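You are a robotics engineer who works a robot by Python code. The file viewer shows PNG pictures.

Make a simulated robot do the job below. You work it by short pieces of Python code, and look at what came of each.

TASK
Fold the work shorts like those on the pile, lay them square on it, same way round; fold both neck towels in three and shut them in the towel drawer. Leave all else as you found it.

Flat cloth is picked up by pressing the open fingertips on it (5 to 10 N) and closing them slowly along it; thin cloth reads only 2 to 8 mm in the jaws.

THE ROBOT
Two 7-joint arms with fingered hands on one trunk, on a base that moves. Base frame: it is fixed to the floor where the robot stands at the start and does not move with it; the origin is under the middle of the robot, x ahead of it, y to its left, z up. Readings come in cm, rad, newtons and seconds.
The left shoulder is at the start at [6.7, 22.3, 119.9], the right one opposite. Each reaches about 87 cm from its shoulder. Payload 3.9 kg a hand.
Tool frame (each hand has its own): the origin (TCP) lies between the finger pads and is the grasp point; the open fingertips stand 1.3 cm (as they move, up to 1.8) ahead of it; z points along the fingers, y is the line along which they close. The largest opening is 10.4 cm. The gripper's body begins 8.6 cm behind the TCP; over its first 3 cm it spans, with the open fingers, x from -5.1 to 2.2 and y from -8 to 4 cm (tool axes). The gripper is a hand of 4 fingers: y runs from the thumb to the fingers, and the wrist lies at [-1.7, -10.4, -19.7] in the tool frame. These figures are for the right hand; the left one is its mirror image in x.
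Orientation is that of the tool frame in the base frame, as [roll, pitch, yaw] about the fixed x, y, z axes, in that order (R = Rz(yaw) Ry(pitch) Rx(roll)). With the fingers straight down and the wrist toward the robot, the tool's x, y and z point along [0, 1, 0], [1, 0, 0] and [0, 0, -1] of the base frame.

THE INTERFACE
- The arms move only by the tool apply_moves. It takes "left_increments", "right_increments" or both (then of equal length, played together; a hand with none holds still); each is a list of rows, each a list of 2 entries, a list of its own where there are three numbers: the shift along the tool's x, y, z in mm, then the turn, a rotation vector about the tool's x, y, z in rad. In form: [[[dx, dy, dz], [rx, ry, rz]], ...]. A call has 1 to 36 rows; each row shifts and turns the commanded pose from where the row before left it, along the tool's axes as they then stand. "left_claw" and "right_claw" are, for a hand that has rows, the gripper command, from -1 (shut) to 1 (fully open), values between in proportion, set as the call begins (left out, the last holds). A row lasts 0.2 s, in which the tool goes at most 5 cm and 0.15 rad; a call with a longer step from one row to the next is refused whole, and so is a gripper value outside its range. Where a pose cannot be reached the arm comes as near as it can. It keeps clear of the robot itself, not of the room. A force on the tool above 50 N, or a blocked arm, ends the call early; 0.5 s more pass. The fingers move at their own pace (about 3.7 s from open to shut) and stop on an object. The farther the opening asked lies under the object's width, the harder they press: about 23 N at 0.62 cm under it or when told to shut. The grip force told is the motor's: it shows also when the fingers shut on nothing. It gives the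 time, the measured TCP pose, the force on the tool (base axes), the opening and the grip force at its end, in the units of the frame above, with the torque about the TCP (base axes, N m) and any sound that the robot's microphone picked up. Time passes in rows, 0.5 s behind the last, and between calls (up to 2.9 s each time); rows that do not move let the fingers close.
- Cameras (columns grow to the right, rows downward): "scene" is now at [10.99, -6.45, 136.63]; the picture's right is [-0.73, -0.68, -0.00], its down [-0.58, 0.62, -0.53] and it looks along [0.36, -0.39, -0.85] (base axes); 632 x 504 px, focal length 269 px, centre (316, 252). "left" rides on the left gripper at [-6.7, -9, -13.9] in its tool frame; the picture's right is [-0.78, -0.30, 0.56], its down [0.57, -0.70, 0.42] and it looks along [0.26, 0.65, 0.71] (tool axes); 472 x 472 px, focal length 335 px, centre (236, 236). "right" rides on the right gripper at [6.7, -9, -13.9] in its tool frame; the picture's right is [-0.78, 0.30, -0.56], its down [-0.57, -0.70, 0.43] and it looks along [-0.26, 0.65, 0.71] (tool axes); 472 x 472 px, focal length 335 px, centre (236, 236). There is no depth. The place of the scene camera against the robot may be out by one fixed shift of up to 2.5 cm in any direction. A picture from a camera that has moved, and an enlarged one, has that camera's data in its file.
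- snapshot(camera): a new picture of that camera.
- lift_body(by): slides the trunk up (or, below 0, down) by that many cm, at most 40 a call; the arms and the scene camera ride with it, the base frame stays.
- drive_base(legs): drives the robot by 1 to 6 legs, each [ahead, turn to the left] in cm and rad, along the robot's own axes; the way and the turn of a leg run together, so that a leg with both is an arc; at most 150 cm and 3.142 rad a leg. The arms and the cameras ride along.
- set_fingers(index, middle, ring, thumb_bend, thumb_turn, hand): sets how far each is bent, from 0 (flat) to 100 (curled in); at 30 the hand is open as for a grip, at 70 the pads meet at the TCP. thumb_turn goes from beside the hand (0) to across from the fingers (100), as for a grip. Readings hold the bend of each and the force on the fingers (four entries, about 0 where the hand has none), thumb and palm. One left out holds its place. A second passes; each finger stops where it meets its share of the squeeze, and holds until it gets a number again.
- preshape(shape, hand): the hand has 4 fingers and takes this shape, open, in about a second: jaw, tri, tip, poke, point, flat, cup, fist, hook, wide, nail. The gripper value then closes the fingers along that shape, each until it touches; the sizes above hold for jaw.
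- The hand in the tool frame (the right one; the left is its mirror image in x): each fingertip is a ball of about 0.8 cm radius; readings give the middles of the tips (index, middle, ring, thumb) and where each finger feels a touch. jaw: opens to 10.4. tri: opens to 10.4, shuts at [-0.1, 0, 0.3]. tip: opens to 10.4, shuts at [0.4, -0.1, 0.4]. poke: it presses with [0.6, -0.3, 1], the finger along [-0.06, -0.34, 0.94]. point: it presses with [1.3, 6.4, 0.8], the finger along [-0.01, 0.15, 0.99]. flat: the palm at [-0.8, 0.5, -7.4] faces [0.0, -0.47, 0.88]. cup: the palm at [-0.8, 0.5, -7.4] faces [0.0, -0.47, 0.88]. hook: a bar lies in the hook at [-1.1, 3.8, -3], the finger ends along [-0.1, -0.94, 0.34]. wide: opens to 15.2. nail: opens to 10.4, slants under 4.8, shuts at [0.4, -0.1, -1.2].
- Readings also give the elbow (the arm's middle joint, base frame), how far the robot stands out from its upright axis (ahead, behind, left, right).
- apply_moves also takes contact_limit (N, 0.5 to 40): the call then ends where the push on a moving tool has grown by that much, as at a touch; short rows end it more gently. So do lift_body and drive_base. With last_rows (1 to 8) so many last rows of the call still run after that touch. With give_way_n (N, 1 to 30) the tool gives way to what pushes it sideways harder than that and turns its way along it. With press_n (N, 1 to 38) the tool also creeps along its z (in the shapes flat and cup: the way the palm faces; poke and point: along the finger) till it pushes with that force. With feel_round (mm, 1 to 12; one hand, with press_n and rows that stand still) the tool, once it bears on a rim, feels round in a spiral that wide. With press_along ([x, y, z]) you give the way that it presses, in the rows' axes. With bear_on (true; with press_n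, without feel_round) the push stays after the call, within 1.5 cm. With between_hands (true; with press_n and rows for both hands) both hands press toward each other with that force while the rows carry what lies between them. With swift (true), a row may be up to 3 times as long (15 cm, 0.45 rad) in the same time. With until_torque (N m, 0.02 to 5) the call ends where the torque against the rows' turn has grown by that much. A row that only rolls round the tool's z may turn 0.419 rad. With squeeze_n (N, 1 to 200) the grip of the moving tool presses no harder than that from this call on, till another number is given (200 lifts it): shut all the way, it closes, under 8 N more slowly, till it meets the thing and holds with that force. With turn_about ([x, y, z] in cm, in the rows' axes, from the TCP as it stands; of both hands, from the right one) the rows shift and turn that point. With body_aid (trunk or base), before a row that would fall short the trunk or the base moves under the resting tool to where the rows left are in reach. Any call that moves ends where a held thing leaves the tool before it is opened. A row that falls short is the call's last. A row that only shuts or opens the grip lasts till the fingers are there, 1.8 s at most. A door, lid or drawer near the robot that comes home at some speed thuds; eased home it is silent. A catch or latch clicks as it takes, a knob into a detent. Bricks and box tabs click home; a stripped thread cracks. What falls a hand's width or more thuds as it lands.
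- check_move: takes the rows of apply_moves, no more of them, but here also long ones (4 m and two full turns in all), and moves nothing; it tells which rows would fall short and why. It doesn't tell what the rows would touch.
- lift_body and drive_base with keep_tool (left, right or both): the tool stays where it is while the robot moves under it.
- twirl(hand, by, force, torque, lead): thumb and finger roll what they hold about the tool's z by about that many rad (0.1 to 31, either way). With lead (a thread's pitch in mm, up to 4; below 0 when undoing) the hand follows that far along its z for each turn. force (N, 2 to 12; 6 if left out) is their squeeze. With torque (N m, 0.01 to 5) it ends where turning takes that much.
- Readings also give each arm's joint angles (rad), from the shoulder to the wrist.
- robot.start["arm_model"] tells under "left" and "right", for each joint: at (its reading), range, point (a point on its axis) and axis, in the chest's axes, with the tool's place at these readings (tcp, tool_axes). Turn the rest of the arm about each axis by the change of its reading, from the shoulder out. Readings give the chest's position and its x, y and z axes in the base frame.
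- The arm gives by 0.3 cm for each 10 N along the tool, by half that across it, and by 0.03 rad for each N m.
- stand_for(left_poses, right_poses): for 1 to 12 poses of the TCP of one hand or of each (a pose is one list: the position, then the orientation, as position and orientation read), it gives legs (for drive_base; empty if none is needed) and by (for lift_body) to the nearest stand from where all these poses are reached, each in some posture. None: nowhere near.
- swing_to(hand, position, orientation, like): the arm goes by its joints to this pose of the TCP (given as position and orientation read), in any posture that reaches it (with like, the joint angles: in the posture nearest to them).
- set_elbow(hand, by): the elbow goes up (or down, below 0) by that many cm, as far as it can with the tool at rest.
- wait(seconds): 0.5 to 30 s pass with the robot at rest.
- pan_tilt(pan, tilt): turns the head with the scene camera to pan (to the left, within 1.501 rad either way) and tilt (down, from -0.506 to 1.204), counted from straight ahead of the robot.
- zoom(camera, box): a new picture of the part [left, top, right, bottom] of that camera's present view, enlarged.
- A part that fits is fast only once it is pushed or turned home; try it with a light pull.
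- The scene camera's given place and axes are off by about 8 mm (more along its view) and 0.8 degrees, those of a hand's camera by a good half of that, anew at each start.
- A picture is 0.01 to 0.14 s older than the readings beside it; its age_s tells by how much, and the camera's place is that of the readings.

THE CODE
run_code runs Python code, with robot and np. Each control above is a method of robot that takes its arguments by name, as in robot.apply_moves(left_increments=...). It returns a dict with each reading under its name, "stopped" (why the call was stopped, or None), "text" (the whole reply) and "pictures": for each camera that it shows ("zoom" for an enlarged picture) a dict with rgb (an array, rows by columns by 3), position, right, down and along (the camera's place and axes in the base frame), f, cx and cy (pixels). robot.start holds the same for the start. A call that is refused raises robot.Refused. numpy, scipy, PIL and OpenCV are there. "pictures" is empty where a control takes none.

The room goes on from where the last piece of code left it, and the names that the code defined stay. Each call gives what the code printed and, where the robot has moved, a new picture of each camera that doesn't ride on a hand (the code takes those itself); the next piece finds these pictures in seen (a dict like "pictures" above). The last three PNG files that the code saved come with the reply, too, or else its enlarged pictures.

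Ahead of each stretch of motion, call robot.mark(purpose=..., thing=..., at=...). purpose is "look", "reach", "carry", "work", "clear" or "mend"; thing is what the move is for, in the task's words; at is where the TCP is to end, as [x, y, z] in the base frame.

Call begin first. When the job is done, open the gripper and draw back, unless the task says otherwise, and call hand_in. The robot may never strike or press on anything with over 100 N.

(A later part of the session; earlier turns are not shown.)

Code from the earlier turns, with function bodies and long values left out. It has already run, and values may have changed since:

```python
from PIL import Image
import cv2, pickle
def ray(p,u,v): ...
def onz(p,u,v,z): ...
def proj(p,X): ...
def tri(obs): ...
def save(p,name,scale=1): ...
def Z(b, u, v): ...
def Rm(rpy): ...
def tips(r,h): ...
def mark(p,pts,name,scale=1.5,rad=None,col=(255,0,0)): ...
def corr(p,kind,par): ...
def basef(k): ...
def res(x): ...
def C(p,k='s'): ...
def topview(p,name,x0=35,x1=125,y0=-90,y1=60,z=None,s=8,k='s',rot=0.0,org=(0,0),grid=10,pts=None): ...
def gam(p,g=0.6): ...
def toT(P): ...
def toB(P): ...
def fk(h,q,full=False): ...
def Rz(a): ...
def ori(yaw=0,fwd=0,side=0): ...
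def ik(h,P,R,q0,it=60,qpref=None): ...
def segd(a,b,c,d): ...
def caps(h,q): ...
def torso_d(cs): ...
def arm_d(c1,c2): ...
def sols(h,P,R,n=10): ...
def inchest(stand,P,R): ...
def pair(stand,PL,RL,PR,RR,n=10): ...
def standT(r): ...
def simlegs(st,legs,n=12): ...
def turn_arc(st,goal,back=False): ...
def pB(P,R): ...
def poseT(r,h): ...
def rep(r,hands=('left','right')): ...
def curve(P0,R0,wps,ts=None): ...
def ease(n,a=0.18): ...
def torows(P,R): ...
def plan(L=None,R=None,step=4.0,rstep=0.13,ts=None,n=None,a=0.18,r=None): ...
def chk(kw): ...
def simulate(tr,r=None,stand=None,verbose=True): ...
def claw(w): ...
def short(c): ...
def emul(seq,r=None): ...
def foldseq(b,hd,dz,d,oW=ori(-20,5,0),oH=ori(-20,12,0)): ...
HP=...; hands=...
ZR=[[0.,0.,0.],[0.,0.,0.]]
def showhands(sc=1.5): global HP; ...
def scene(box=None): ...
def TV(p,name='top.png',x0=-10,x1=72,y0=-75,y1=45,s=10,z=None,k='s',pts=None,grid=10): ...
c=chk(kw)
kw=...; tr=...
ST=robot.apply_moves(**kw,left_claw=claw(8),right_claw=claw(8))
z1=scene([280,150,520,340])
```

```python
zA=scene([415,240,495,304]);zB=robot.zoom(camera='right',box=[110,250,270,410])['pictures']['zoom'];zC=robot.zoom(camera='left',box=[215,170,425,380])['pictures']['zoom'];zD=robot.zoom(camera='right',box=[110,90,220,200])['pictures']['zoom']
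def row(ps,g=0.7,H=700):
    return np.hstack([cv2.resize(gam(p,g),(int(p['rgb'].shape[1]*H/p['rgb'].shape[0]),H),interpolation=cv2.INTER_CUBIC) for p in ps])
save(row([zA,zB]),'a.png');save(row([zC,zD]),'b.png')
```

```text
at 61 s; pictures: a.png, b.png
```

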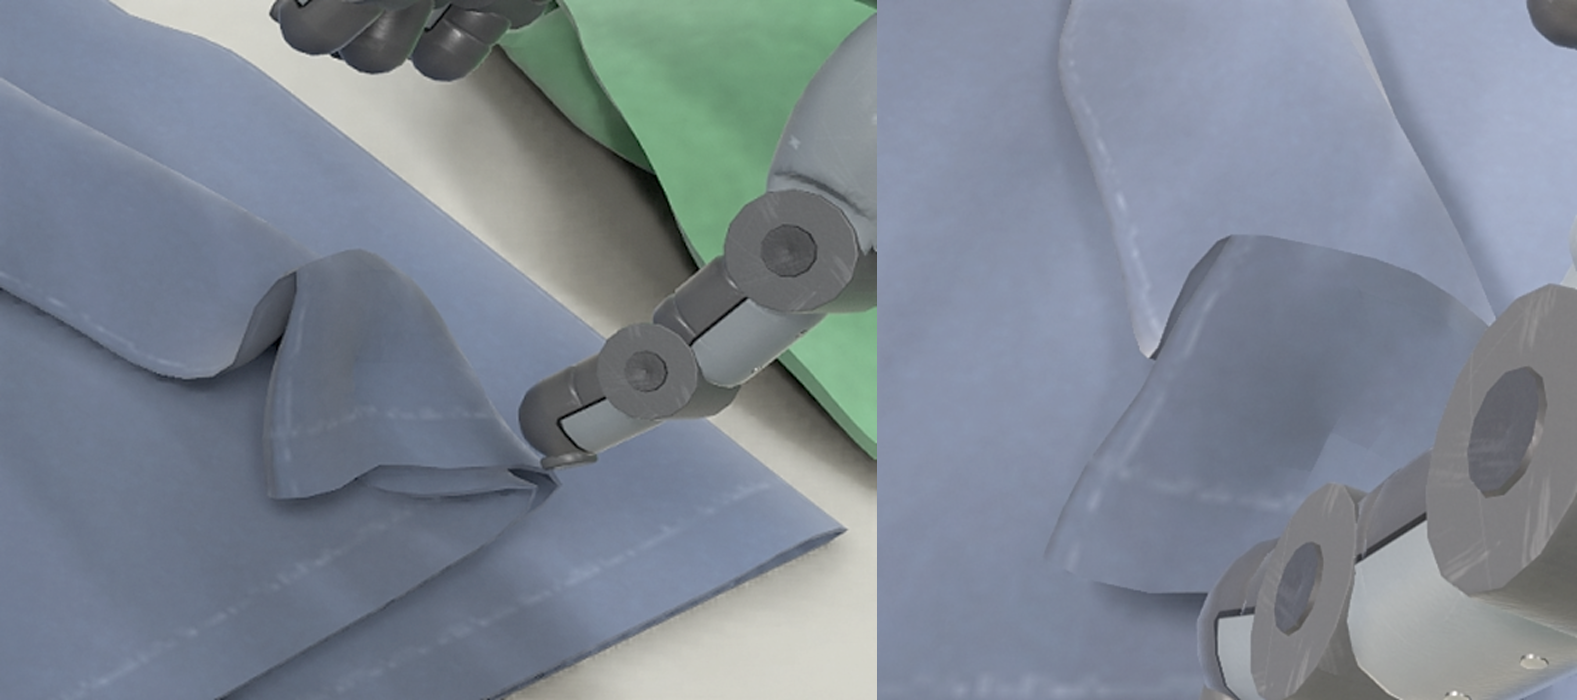

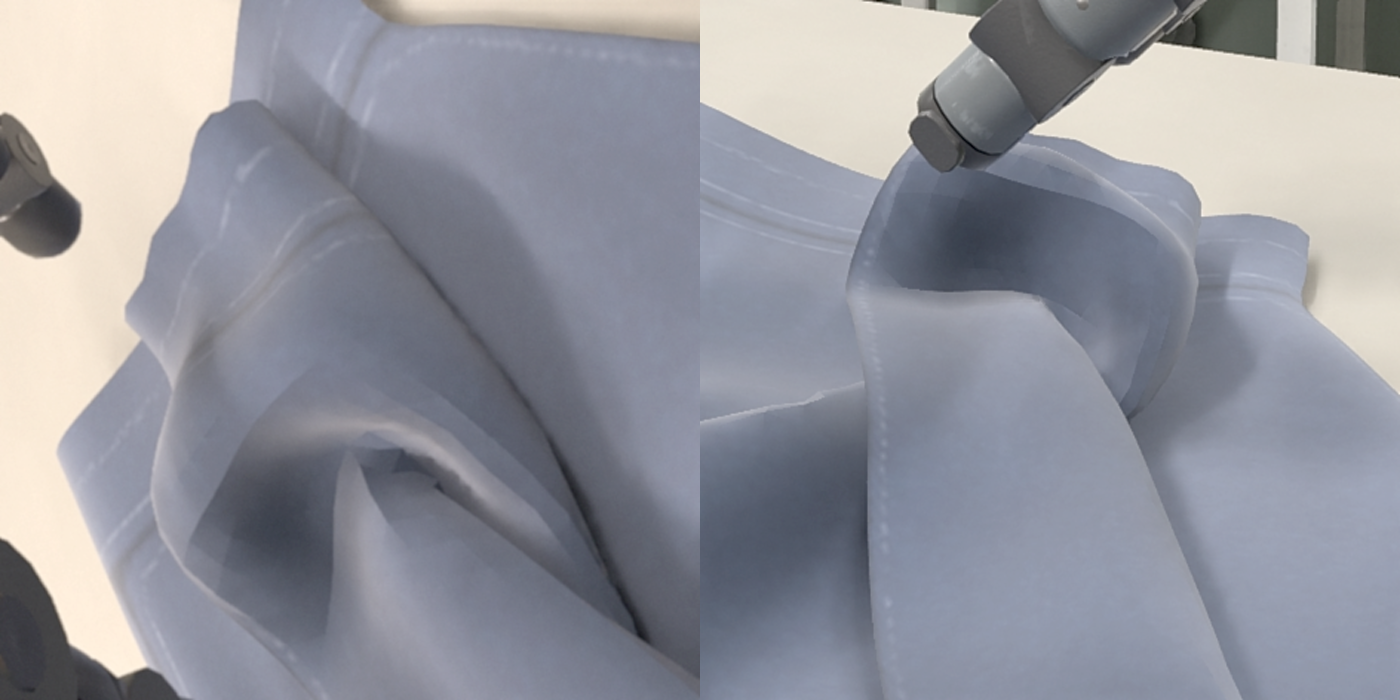

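```python
def T3(*obs):
    X,e=tri([(C(p,k),u,v) for p,k,u,v in obs]);return toT(X).round(1),np.round(e,2)
def OZ(p,k,u,v,z): return toT(onz(C(p,k),u,v,z)).round(1)
a=700/504;b=700/472
print('Htip',T3((zA,'s',270/a,497/a),(zB,'r',(1045-877)/b,555/b)))
print('Hpeak',T3((zA,'s',298/a,272/a),(zB,'r',(1228-877)/b,237/b)))
print('Hvalley',T3((zA,'s',225/a,370/a),(zB,'r',(1150-877)/b,355/b)))
print('Hfoldend',OZ(zA,'s',555/a,480/a,81.2),'lower corner',OZ(zA,'s',845/a,530/a,80.2))
print('Wtip',T3((zC,'l',127/b,310/b),(z1,'s',240/1.8,237/1.8)))
print('Wfoldend',T3((zC,'l',240/b,102/b),(z1,'s',305/1.8,215/1.8),(zD,'r',(1190-700)/b,175/b)))
print('Wkink',T3((zC,'l',352/b,450/b),(zD,'r',(1040-700)/b,297/b)))
print('Wedge',T3((zC,'l',185/b,570/b),(zD,'r',(848-700)/b,290/b)))
print('Wlower',T3((HP['l'],'l',448/1.5,222/1.5),(zD,'r',(1308-700)/b,232/b)))
print('Wcentre',T3((zC,'l',58/b,447/b),(z1,'s',92/1.8,265/1.8)))
TV(HP['r'],'a.png',x0=0,x1=60,y0=-30,y1=15,s=14,k='r',z=81.3);
_=TV(z1,'b.png',x0=0,x1=60,y0=-30,y1=15,s=14,z=81.3)
```

```text
Htip (array([ 10.9, -11.9,  82.1]), array([0.17, 0.17]))
Hpeak (array([ 13.6, -13.6,  85.5]), array([0.12, 0.12]))
Hvalley (array([ 13.5, -12.6,  82.9]), array([0.13, 0.13]))
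Hfoldend [  9.2 -18.4  81.2] lower corner [  6.3 -24.   80.2]
Wtip (array([49.9, -2.3, 83.2]), array([0.34, 0.34]))
Wfoldend (array([50.7, -7.2, 82.5]), array([0.44, 0.43, 0.72]))
Wkink (array([44.8, -4.4, 81.5]), array([0.04, 0.04]))
Wedge (array([45. ,  0.1, 82.1]), array([1.19, 1.19]))
Wlower (array([55.3, -8.7, 79.7]), array([0.01, 0.01]))
Wcentre (array([52.5,  7.1, 82. ]), array([0.39, 0.39]))
at 61 s; pictures: a.png, b.png
```

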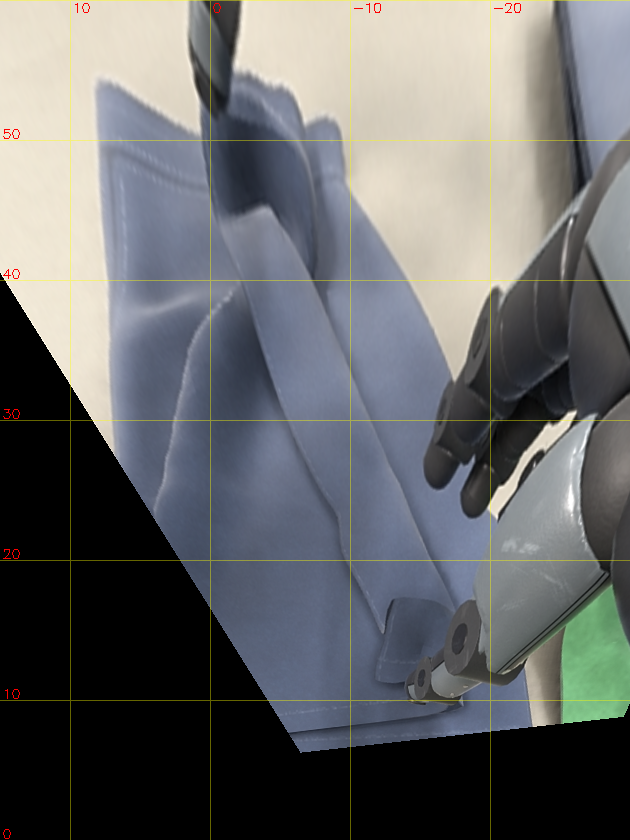

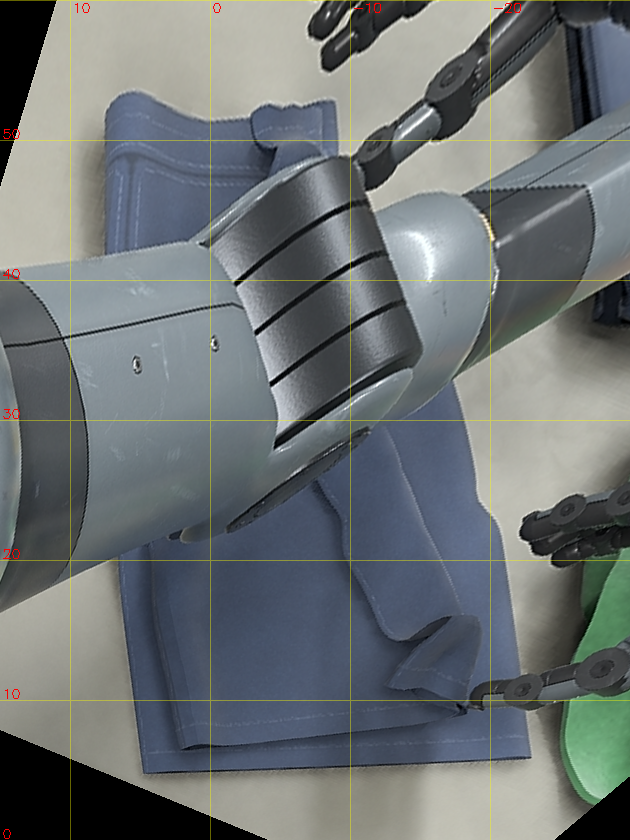

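```python
cur=standT(ST)
legs=[[13.5,0.0],[0.0,0.33]]
B=np.r_[simlegs(cur,legs)[-1],cur[3]];print(B)
Ws,Hs=[43.6,2.2,82.1],[17.3,-6.6,82.1]
We,He=[46,-13.5,82.1],[14.5,-23.5,82.1]
seq=[(B,poseT(ST,'left'),poseT(ST,'right')),(B,([43.6,2.2,88],ori(4)),([17.3,-6.6,88],ori(-2))),(B,(Ws,ori(4)),(Hs,ori(-2))),(B,(We,ori(15)),(He,ori(-2)))]
print(emul(seq))
for s_ in seq[1:]: print(pair(B,*s_[1],*s_[2]))
```

```text
[-21.414  22.165 -57.226 113.8  ]
every row is in reach
(9, 9, array([ 8.6, 11.6, 22.5,  8.6, 18.1, 18.1]))
(9, 7, array([11.6, 11.6, 28.1, 17. , 12.2, 12.2]))
(10, 9, array([11.9, 16.9, 24.4, 18.5, 12.2, 11.9]))
at 61 s; pictures: scene
```

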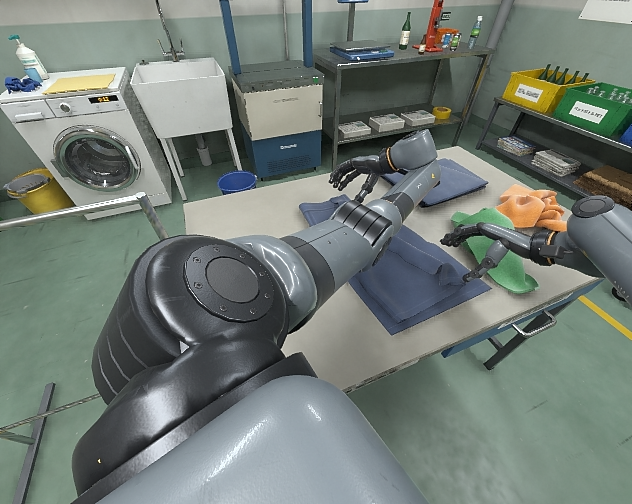

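```python
robot.mark(purpose='mend',thing='work shorts',at=list(map(float,toB([43.6,2.2,87]))))
ST=robot.lift_body(by=5)
ST=robot.drive_base(legs=legs,keep_tool='both');rep(ST)
kw,tr=plan(L=[([43.6,2.2,87.5],ori(4))],R=[([17.3,-6.6,87.5],ori(-2))],step=2,rstep=0.1)
c=chk(kw);simulate(tr)
if 'every row is in reach' in c['text']:
    ST=robot.apply_moves(**kw,left_claw=1,right_claw=1);rep(ST)
    ST=robot.pan_tilt(pan=0.42,tilt=0.85)
    HP=hands()
    def touchview(z,name='hands.png'):
        ims=[]
        for k,h in (('l','left'),('r','right')):
            T_=tips(ST,h);T2=T_.copy();T2[:,2]=z
            mark(C(HP[k],k),list(T2),'tmp_.png',rad=0.8);ims.append(np.array(Image.open('tmp_.png')))
        import os;os.remove('tmp_.png');save(np.hstack(ims),name)
    touchview(81.7)
```

```text
t 69.3 stopped: None stand [-21.465  22.446 -56.903 118.81 ]
  left P [45.15 -4.79 92.05] z [-0.    0.67 -0.74] y [ 1.    0.01 -0.  ] F [ 0.2  0.  -0.6] w 7.64 gf 0.1 ff [0.0, 0.0, 0.0, 0.0, 0.0, 0.0]
      q [0.761, 0.127, 0.126, 0.988, -0.869, -1.827, 0.567] elbow [ 14.5   9.8 100.2]
  right P [ 13.3  -16.02  91.99] z [ 0.26  0.49 -0.83] y [ 0.96 -0.2   0.18] F [0.2 0.2 0.4] w 7.96 gf 0.0 ff [0.0, 0.0, 0.1, 0.0, 0.0, 0.1]
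      q [1.401, 0.923, -1.672, 1.939, 1.492, -0.168, 0.627] elbow [-34.  -26.1 120.4]
check: every row is in reach
left fingertips at the last pose, as now bent (base frame): [[99.3, -5.6, 87.1], [99.3, -3.4, 87.1], [99.6, -1.1, 87.4], [89.7, -3.7, 87.3]]
right fingertips at the last pose, as now bent (base frame): [[72.1, -8.8, 87.1], [71.8, -11.0, 87.1], [71.4, -13.2, 87.5], [62.4, -8.1, 87.2]]
ik err 0.01 arm-arm 5.9 torso L,R 2.6 17.6 {'left': array([ 0.31 , -0.074,  0.367,  1.791, -0.596, -1.537,  0.643]), 'right': array([ 1.398,  0.519, -1.656,  1.904,  0.727, -0.805,  1.083])}
t 71.6 stopped: None stand [-21.457  22.458 -56.929 118.83 ]
  left P [43.63  2.16 87.49] z [-0.  0. -1.] y [ 1.    0.07 -0.  ] F [-0.4  0.   0.2] w 10.12 gf 0.1 ff [0.1, 0.0, 0.1, 0.0, 0.0, 0.0]
      q [0.241, 0.079, 0.237, 1.808, -0.459, -1.607, 0.768] elbow [ 8.6 21.7 91.5]
  right P [17.24 -6.56 87.5 ] z [-0. -0. -1.] y [ 1.   -0.04 -0.  ] F [-0.2  0.2  0.1] w 9.7 gf 0.0 ff [0.1, 0.0, 0.1, 0.1, 0.0, 0.1]
      q [1.396, 0.518, -1.655, 1.906, 0.719, -0.815, 1.091] elbow [-23.4 -23.4 116.4]
  > left joints allow a turn about the tool's z of: [4.363, -1.396]
  > right joints allow a turn about the tool's z of: [1.047, -0.524]
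at 74 s; pictures: scene, hands.png
```

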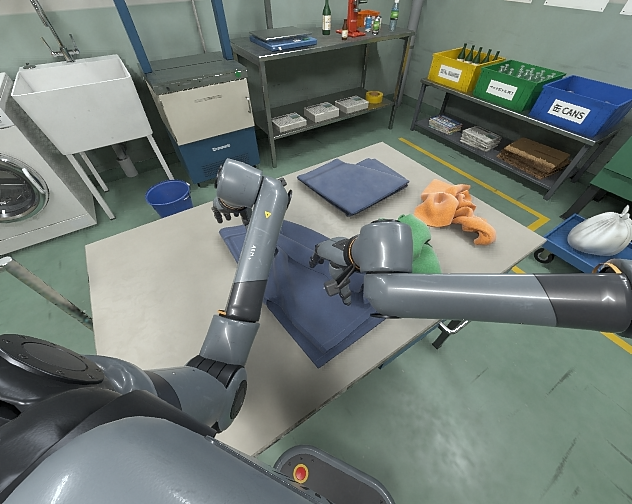

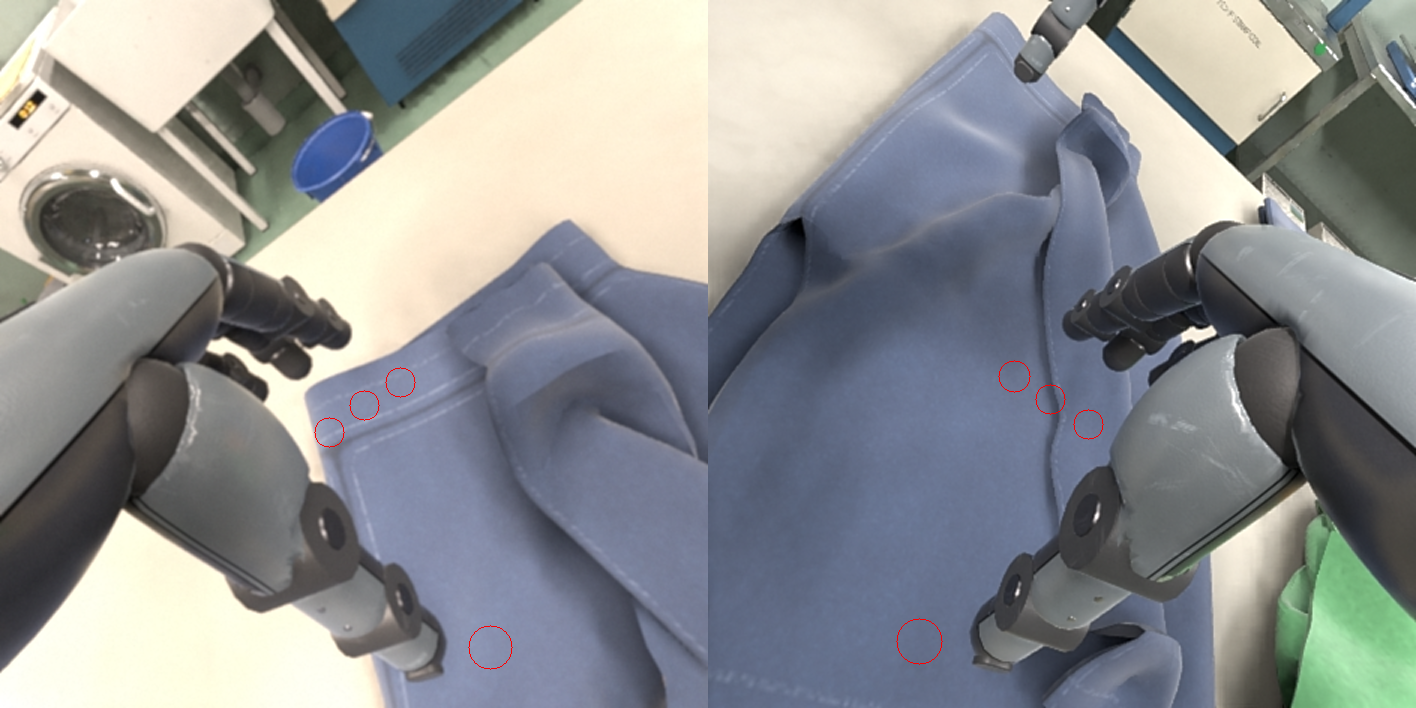

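```python
robot.mark(purpose='mend',thing='work shorts',at=list(map(float,toB([46,-13.5,82.1]))))
kw,tr=plan(L=[([43.6,1.3,84],ori(4)),([43.6,1.2,82.15],None)],R=[([17.0,-5.3,84],ori(16)),([17.0,-5.3,82.15],None)],ts=[0,.7,1],step=1.2,rstep=0.08)
c=chk(kw)
ST=robot.apply_moves(**kw,contact_limit=2.5);rep(ST)
for h in ('left','right'): print(h,toT(tips(ST,h)).round(2))
if ST['stopped'] is None:
    kw,tr=plan(L=[([44.6,-6,82.15],ori(8))],R=[([16.5,-13.5,82.15],ori(14))],step=0.9)
    ST=robot.apply_moves(**kw);rep(ST)
showhands()
```

```text
check: every row is in reach
left fingertips at the last pose, as now bent (base frame): [[100.2, -6.7, 81.9], [100.5, -4.4, 81.8], [100.5, -2.0, 82.1], [88.4, -4.6, 82.1]]
right fingertips at the last pose, as now bent (base frame): [[72.8, -5.7, 81.9], [73.3, -7.9, 81.7], [73.6, -10.3, 82.1], [61.3, -8.5, 82.1]]
t 76.8 stopped: None stand [-21.475  22.445 -56.942 118.84 ]
  left P [43.58  1.17 82.14] z [ 0.01  0.   -1.  ] y [1.   0.07 0.01] F [ 0.  -0.1  0.1] w 10.12 gf 0.0 ff [0.2, 0.0, 0.1, 0.0, 0.1, 0.0]
      q [0.141, 0.218, 0.079, 1.723, -0.342, -1.522, 0.988] elbow [10.2 26.1 91.3]
  right P [17.07 -5.28 82.12] z [-0. -0. -1.] y [ 0.96  0.28 -0.  ] F [-0.2 -0.2  0.5] w 9.7 gf 0.0 ff [0.0, 0.0, 0.0, 0.0, 0.0, 0.1]
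      q [1.403, 0.463, -1.772, 1.784, 0.853, -0.531, 0.735] elbow [-22.1 -22.8 115.8]
  > left joints allow a turn about the tool's z of: [4.363, -2.269]
  > right joints allow a turn about the tool's z of: [1.222, -0.175]
left [[49.56  0.39 81.87]
 [49.49  2.69 81.77]
 [49.16  5.08 82.04]
 [37.55  0.75 82.04]]
right [[22.26 -2.54 81.83]
 [23.04 -4.64 81.69]
 [23.78 -7.03 82.17]
 [11.29 -6.9  82.  ]]
t 79.7 stopped: None stand [-21.478  22.465 -56.942 118.82 ]
  left P [44.59 -5.92 82.18] z [-0. -0. -1.] y [ 0.99  0.14 -0.  ] F [ 0.1  0.2 -0.1] w 10.12 gf 0.1 ff [0.0, 0.0, 0.0, 0.0, 0.0, 0.0]
      q [0.353, 0.225, 0.007, 1.464, -0.36, -1.548, 1.145] elbow [13.1 20.5 93.4]
  right P [ 16.48 -13.56  82.1 ] z [-0.    0.01 -1.  ] y [0.97 0.25 0.  ] F [0.2 0.2 0.2] w 9.7 gf 0.1 ff [0.1, 0.1, 0.0, 0.0, 0.0, 0.1]
      q [1.494, 0.548, -1.854, 1.703, 1.121, -0.37, 0.527] elbow [-23.4 -23.6 119. ]
  > left joints allow a turn about the tool's z of: [2.793, -1.571]
  > right joints allow a turn about the tool's z of: [1.571, 0.0]
at 80 s; pictures: scene, hands.png
```

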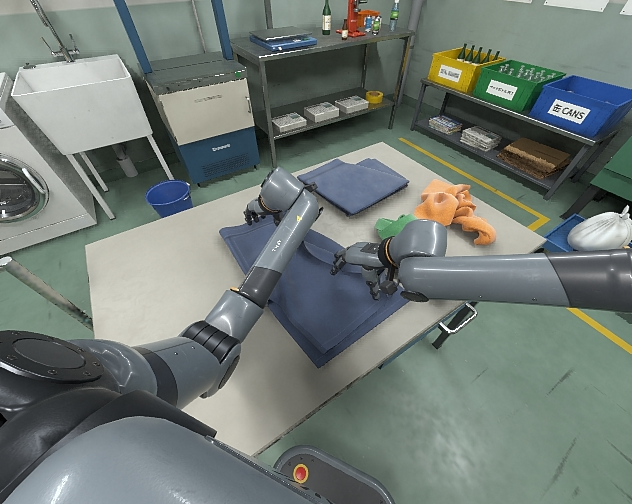

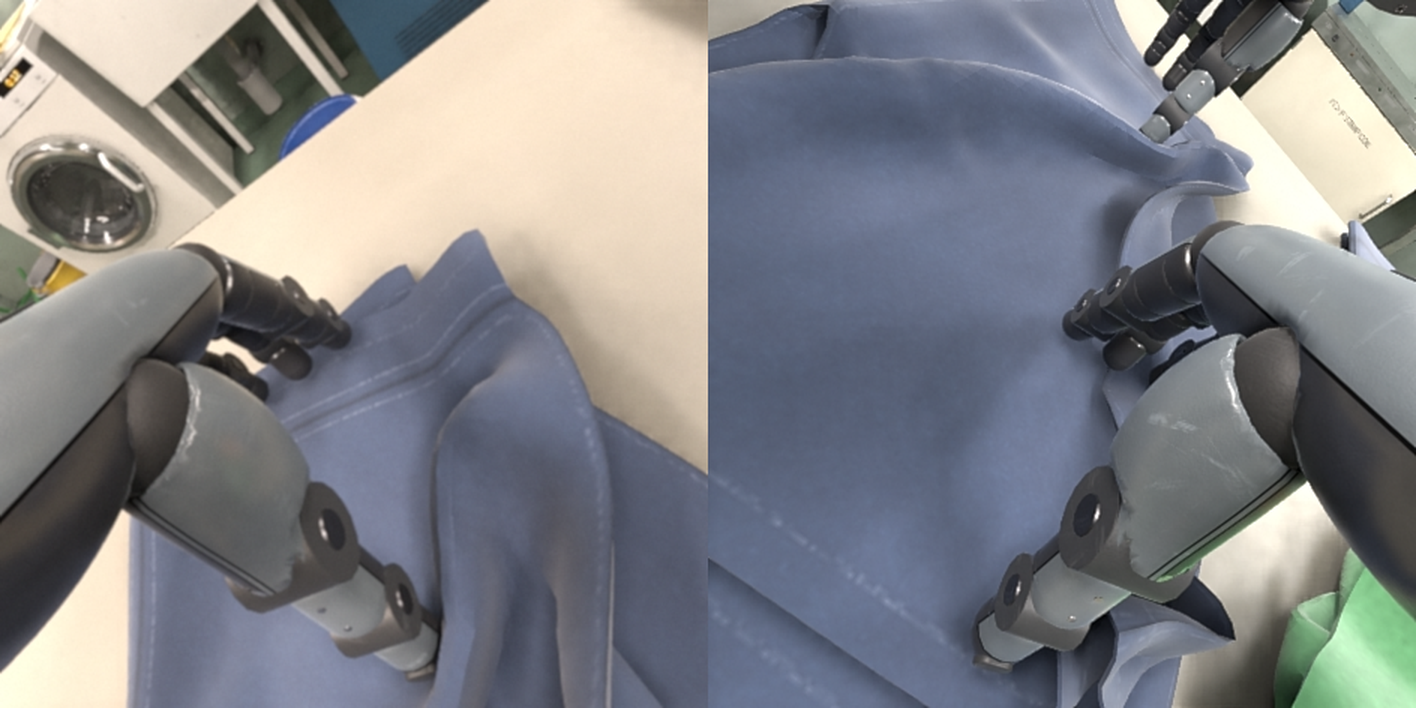

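```python
kw,tr=plan(L=[([45.0,-12,82.15],ori(8)),([45.0,-18,82.1],ori(8)),([44.5,-19.5,86],ori(8))],R=[([16,-19,82.15],ori(10)),([15.3,-24.2,82.1],ori(4)),([15.3,-25,86],ori(4))],ts=[0,.38,.76,1],step=1.0)
c=chk(kw)
if 'every row is in reach' in c['text']:
    ST=robot.apply_moves(**kw,contact_limit=6);rep(ST)
showhands()
```

```text
check: every row is in reach
left fingertips at the last pose, as now bent (base frame): [[98.2, -26.9, 85.7], [98.3, -24.6, 85.6], [98.3, -22.2, 85.9], [86.3, -25.7, 85.9]]
right fingertips at the last pose, as now bent (base frame): [[68.5, -26.1, 85.8], [68.5, -28.4, 85.7], [68.4, -30.8, 86.1], [56.7, -26.4, 86.0]]
t 90.4 stopped: None stand [-21.475  22.445 -56.942 118.82 ]
  left P [ 44.48 -19.43  85.89] z [-0. -0. -1.] y [ 0.99  0.14 -0.  ] F [-0.4 -0.3 -0.2] w 10.12 gf 0.0 ff [0.1, 0.0, 0.0, 0.1, 0.0, 0.1]
      q [0.784, 0.211, -0.131, 0.949, -0.297, -1.518, 1.319] elbow [ 16.   10.1 101. ]
  right P [ 15.31 -24.91  86.04] z [-0. -0. -1.] y [ 1.    0.06 -0.  ] F [0.1 0.3 0.2] w 9.7 gf 0.1 ff [0.0, 0.0, 0.0, 0.0, 0.0, 0.0]
      q [1.58, 0.674, -1.859, 1.621, 1.433, -0.374, 0.34] elbow [-25.9 -24.6 122.5]
  > left joints allow a turn about the tool's z of: [2.094, -0.524]
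  > right joints allow a turn about the tool's z of: [0.0, 0.0]
at 91 s; pictures: scene, hands.png
```

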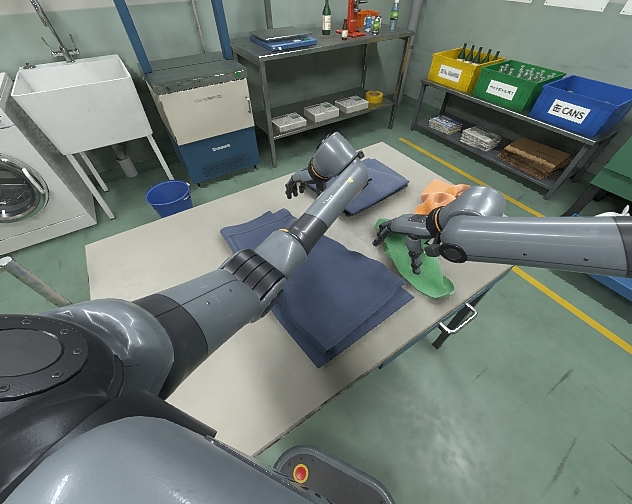

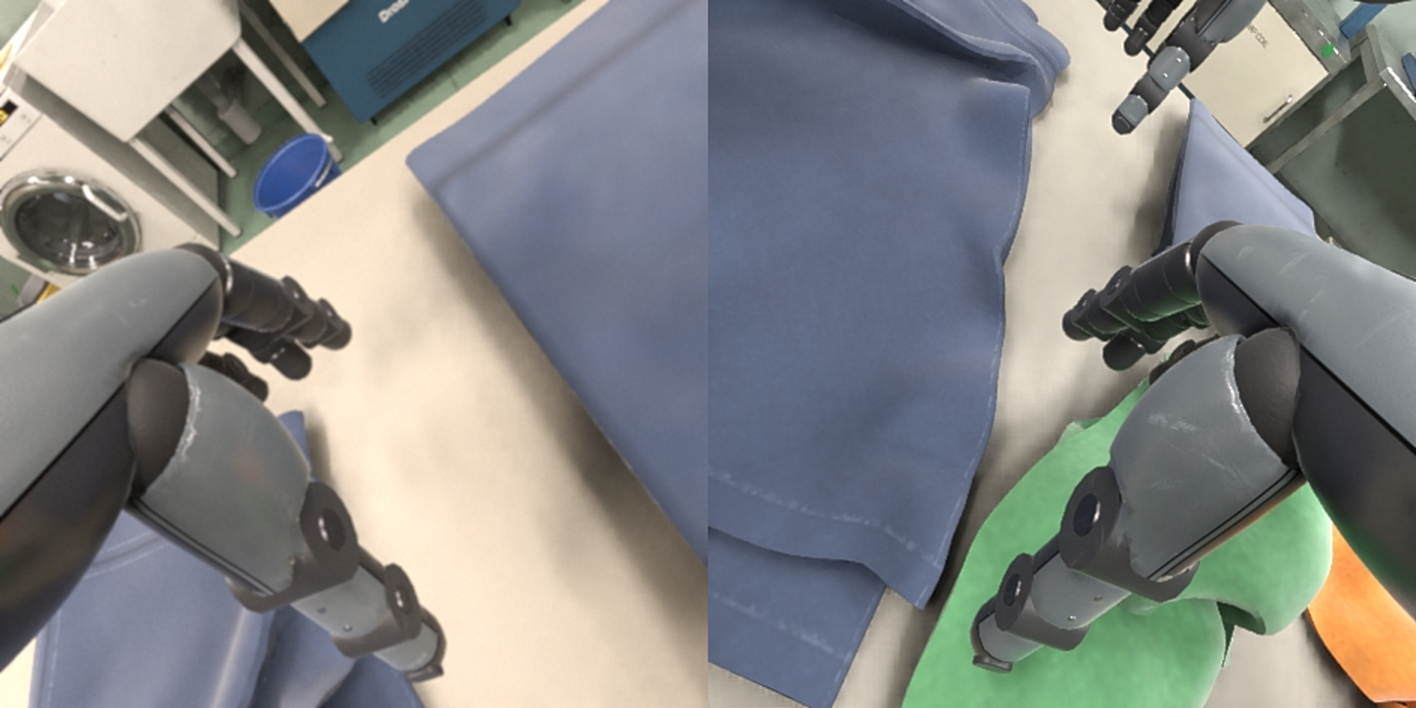

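```python
z1=scene([205,190,435,373]);save(gam(z1,0.75),'a.png',1.8)
_=TV(z1,'top.png',x0=0,x1=62,y0=-35,y1=15,s=14,z=80.7,grid=5)
```

```text
at 93 s; pictures: a.png, top.png
```

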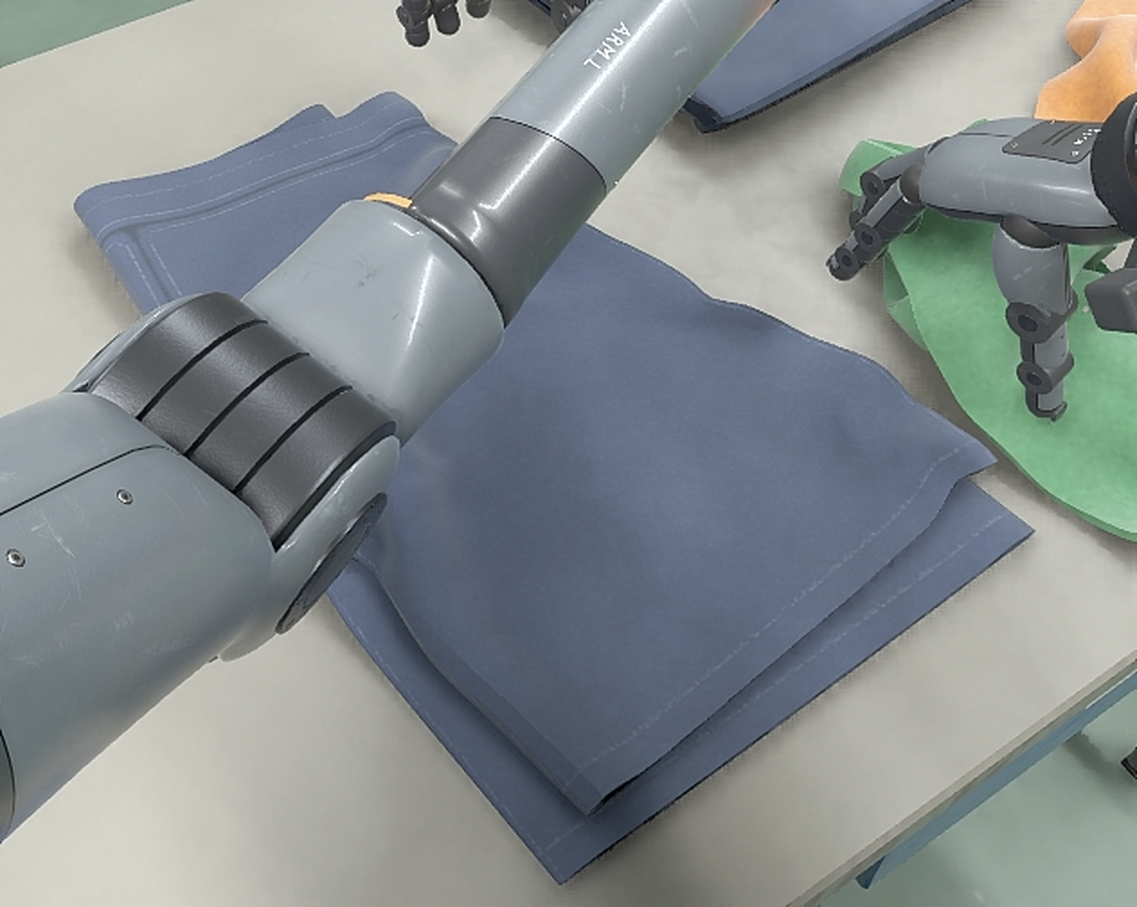

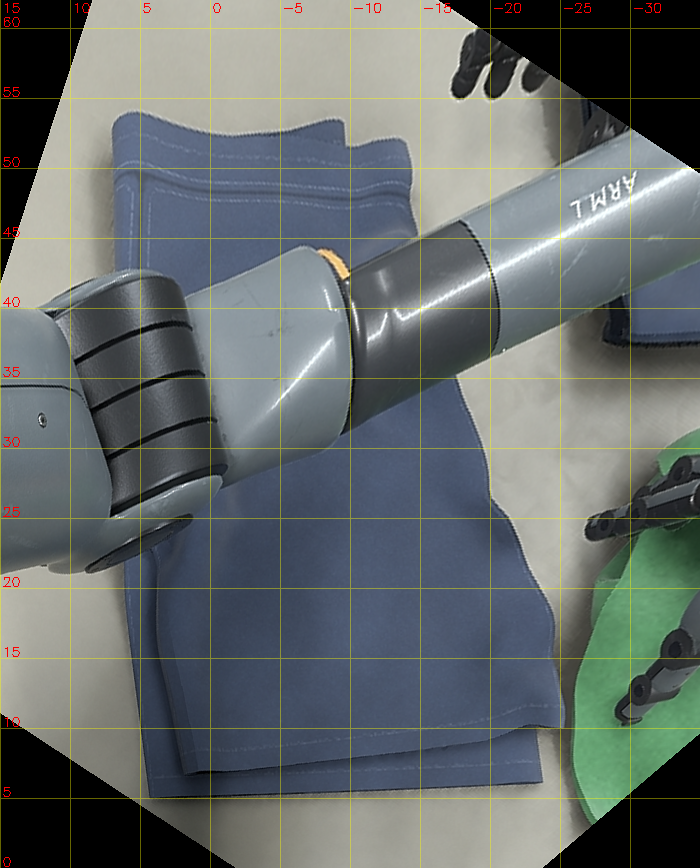

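```python
robot.mark(purpose='mend',thing='work shorts',at=list(map(float,toB([18.6,-18.8,82]))))
kw,tr=plan(L=[([47,-16,87.5],ori(-35)),([49.6,-13.6,86.5],ori(-78))],R=[([17.5,-21,85.5],ori(8)),([18.8,-18.6,83],ori(12))],ts=[0,.5,1],step=2,rstep=0.12)
c=chk(kw);simulate(tr)
if 'every row is in reach' in c['text']:
    ST=robot.apply_moves(**kw,left_claw=claw(4.2));rep(ST)
    HP=hands();touchview(81.2)
    z1=scene([205,190,435,373]);save(gam(z1,0.75),'a.png',1.8)
```

```text
check: every row is in reach
left fingertips at the last pose, as now bent (base frame): [[97.4, -26.6, 86.3], [99.7, -26.6, 86.2], [102.1, -26.3, 86.5], [97.9, -14.7, 86.5]]
right fingertips at the last pose, as now bent (base frame): [[72.7, -19.5, 82.7], [73.1, -21.8, 82.6], [73.2, -24.2, 83.0], [61.0, -21.5, 82.9]]
ik err 0.01 arm-arm 12.8 torso L,R 14.3 21.2 {'left': array([ 0.597,  0.582,  0.018,  1.197,  0.794, -1.241, -0.421]), 'right': array([ 1.545,  0.5  , -1.85 ,  1.538,  1.448, -0.357,  0.26 ])}
t 96.8 stopped: None stand [-21.475  22.445 -56.942 118.7  ]
  left P [ 49.64 -13.63  86.55] z [-0.  0. -1.] y [ 0.21 -0.98 -0.  ] F [-0.2 -0.  -0.1] w 4.22 gf 0.0 ff [0.0, 0.1, 0.1, 0.0, 0.1, 0.0]
      q [0.604, 0.578, 0.026, 1.194, 0.787, -1.25, -0.424] elbow [ 23.2  20.1 101.2]
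  right P [ 18.72 -18.6   82.95] z [-0.   -0.01 -1.  ] y [ 0.98  0.21 -0.  ] F [-0.1 -0.1  0.1] w 9.7 gf 0.1 ff [0.0, 0.0, 0.1, 0.0, 0.0, 0.1]
      q [1.553, 0.501, -1.857, 1.543, 1.443, -0.354, 0.264] elbow [-21.7 -23.  120.2]
  > left joints allow a turn about the tool's z of: [0.524, -2.094]
  > right joints allow a turn about the tool's z of: [0.0, 0.0]
at 99 s; pictures: scene, hands.png, a.png
```

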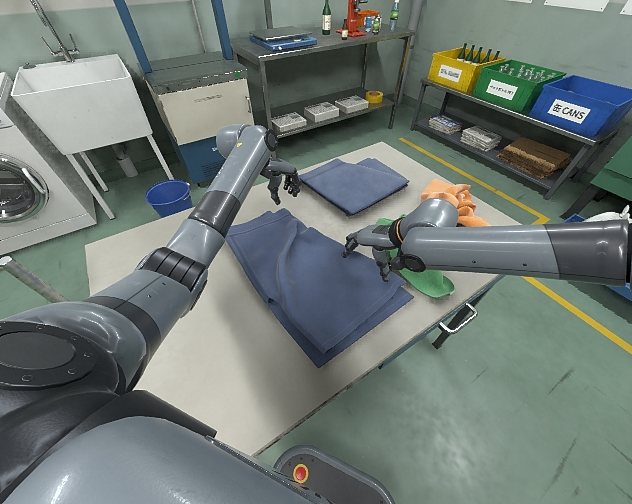

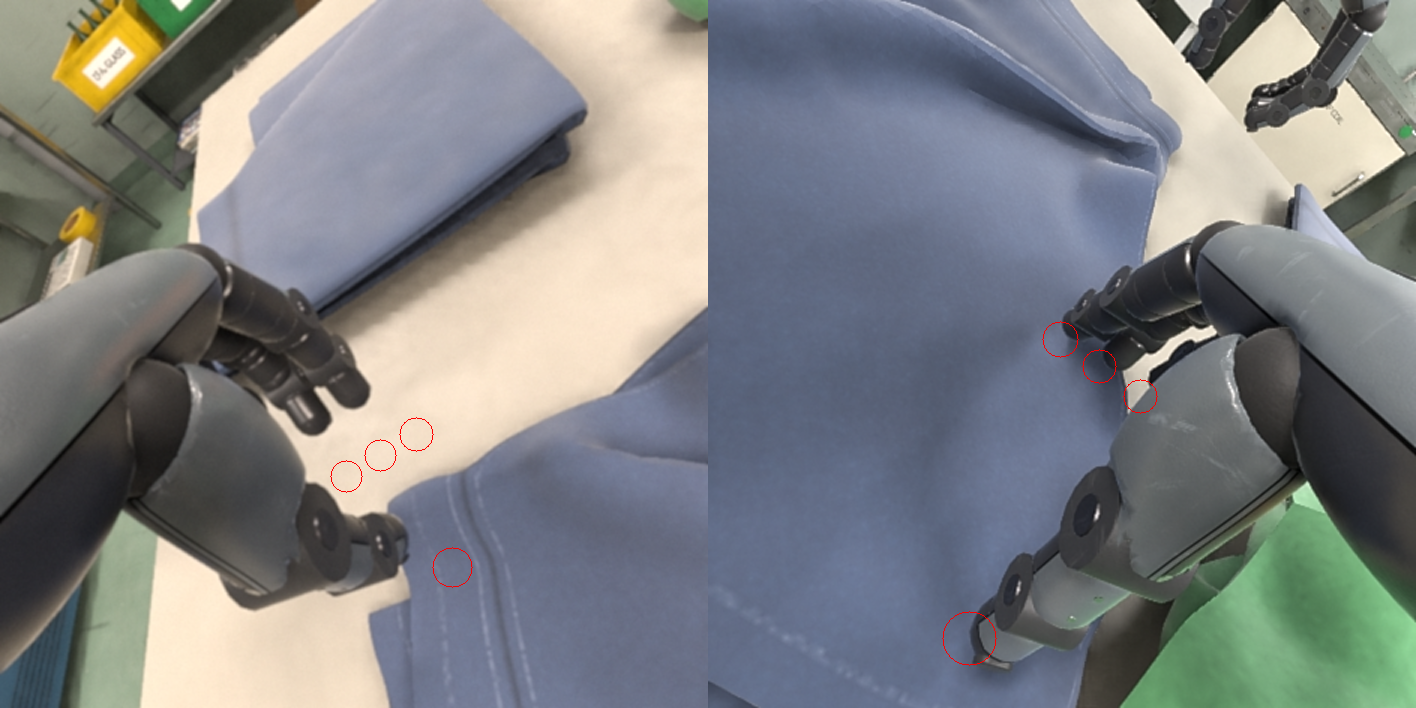

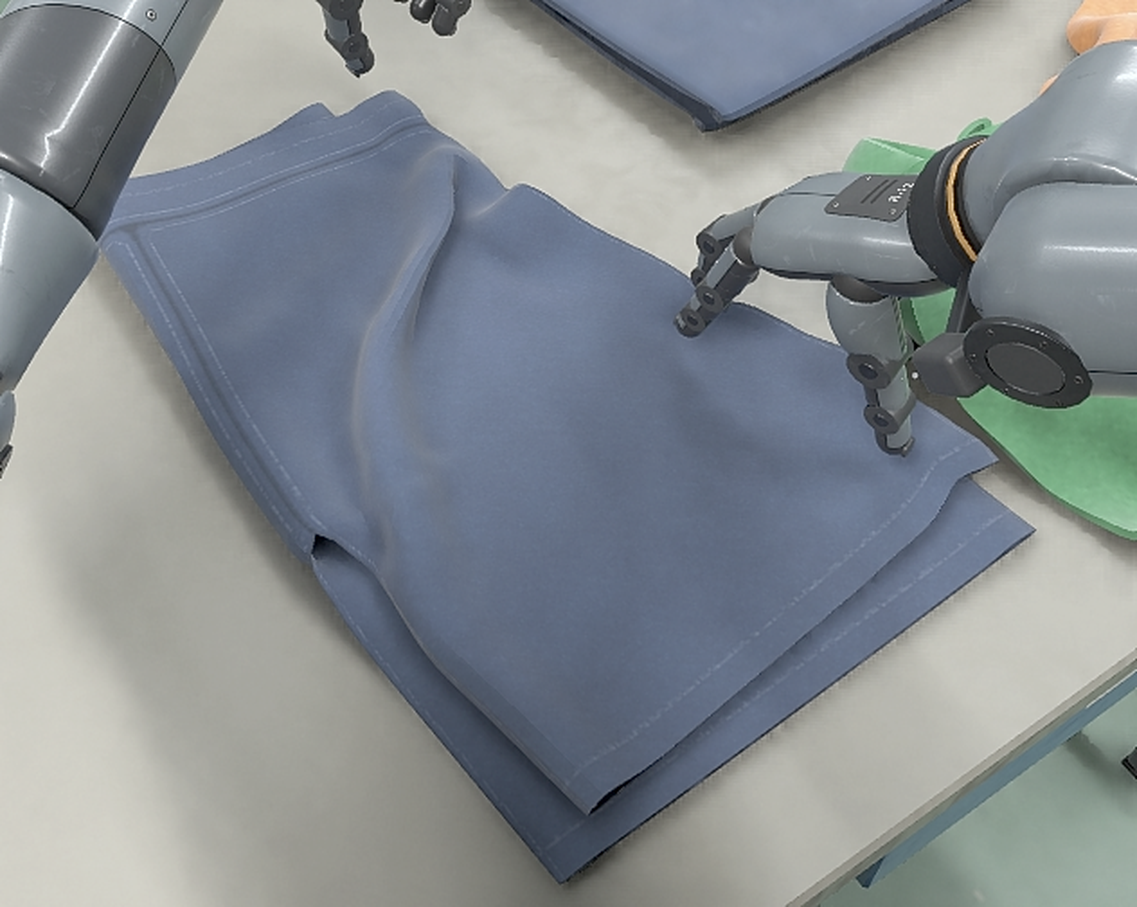

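```python
robot.mark(purpose='mend',thing='work shorts',at=list(map(float,toB([15.6,-17.8,82]))))
ST=robot.apply_moves(right_increments=[ZR]*7,press_n=3);rep(ST,('right',))
P,R=poseT(ST,'right')
kw,tr=plan(R=[(P+[-2.2,0.55,0],Rz(np.radians(-5))@R)],n=8)
c=chk(kw)
ST=robot.apply_moves(**kw,press_n=3);rep(ST,('right',))
z1=scene([205,190,435,373]);save(gam(z1,0.75),'a.png',1.8)
_=TV(z1,'top.png',x0=0,x1=62,y0=-35,y1=15,s=14,z=80.7,grid=5)
```

```text
t 100.9 stopped: None stand [-21.506  22.451 -56.942 118.7  ]
  right P [ 18.77 -18.66  82.11] z [-0.   -0.01 -1.  ] y [ 0.98  0.21 -0.  ] F [0.3 0.3 0. ] w 9.7 gf 0.0 ff [0.0, 0.0, 0.0, 0.0, 0.0, 0.0]
      q [1.536, 0.489, -1.861, 1.524, 1.435, -0.347, 0.26] elbow [-21.5 -22.8 119.6]
  > right joints allow a turn about the tool's z of: [0.0, 0.0]
check: every row is in reach
right fingertips at the last pose, as now bent (base frame): [[70.7, -19.2, 81.8], [70.9, -21.5, 81.7], [70.8, -23.9, 82.1], [58.9, -20.2, 82.0]]
t 103.3 stopped: None stand [-21.498  22.462 -56.934 118.7  ]
  right P [ 16.63 -18.03  81.38] z [ 0.01 -0.   -1.  ] y [0.99 0.13 0.01] F [ 1.  -0.1  1.9] w 10.36 gf 0.0 ff [0.0, 0.0, 0.0, 0.1, 0.0, 0.0]
      q [1.447, 0.572, -1.834, 1.635, 1.063, -0.386, 0.599] elbow [-24.4 -24.  117.8]
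  > right joints allow a turn about the tool's z of: [2.443, 0.0]
at 103 s; pictures: scene, a.png, top.png
```

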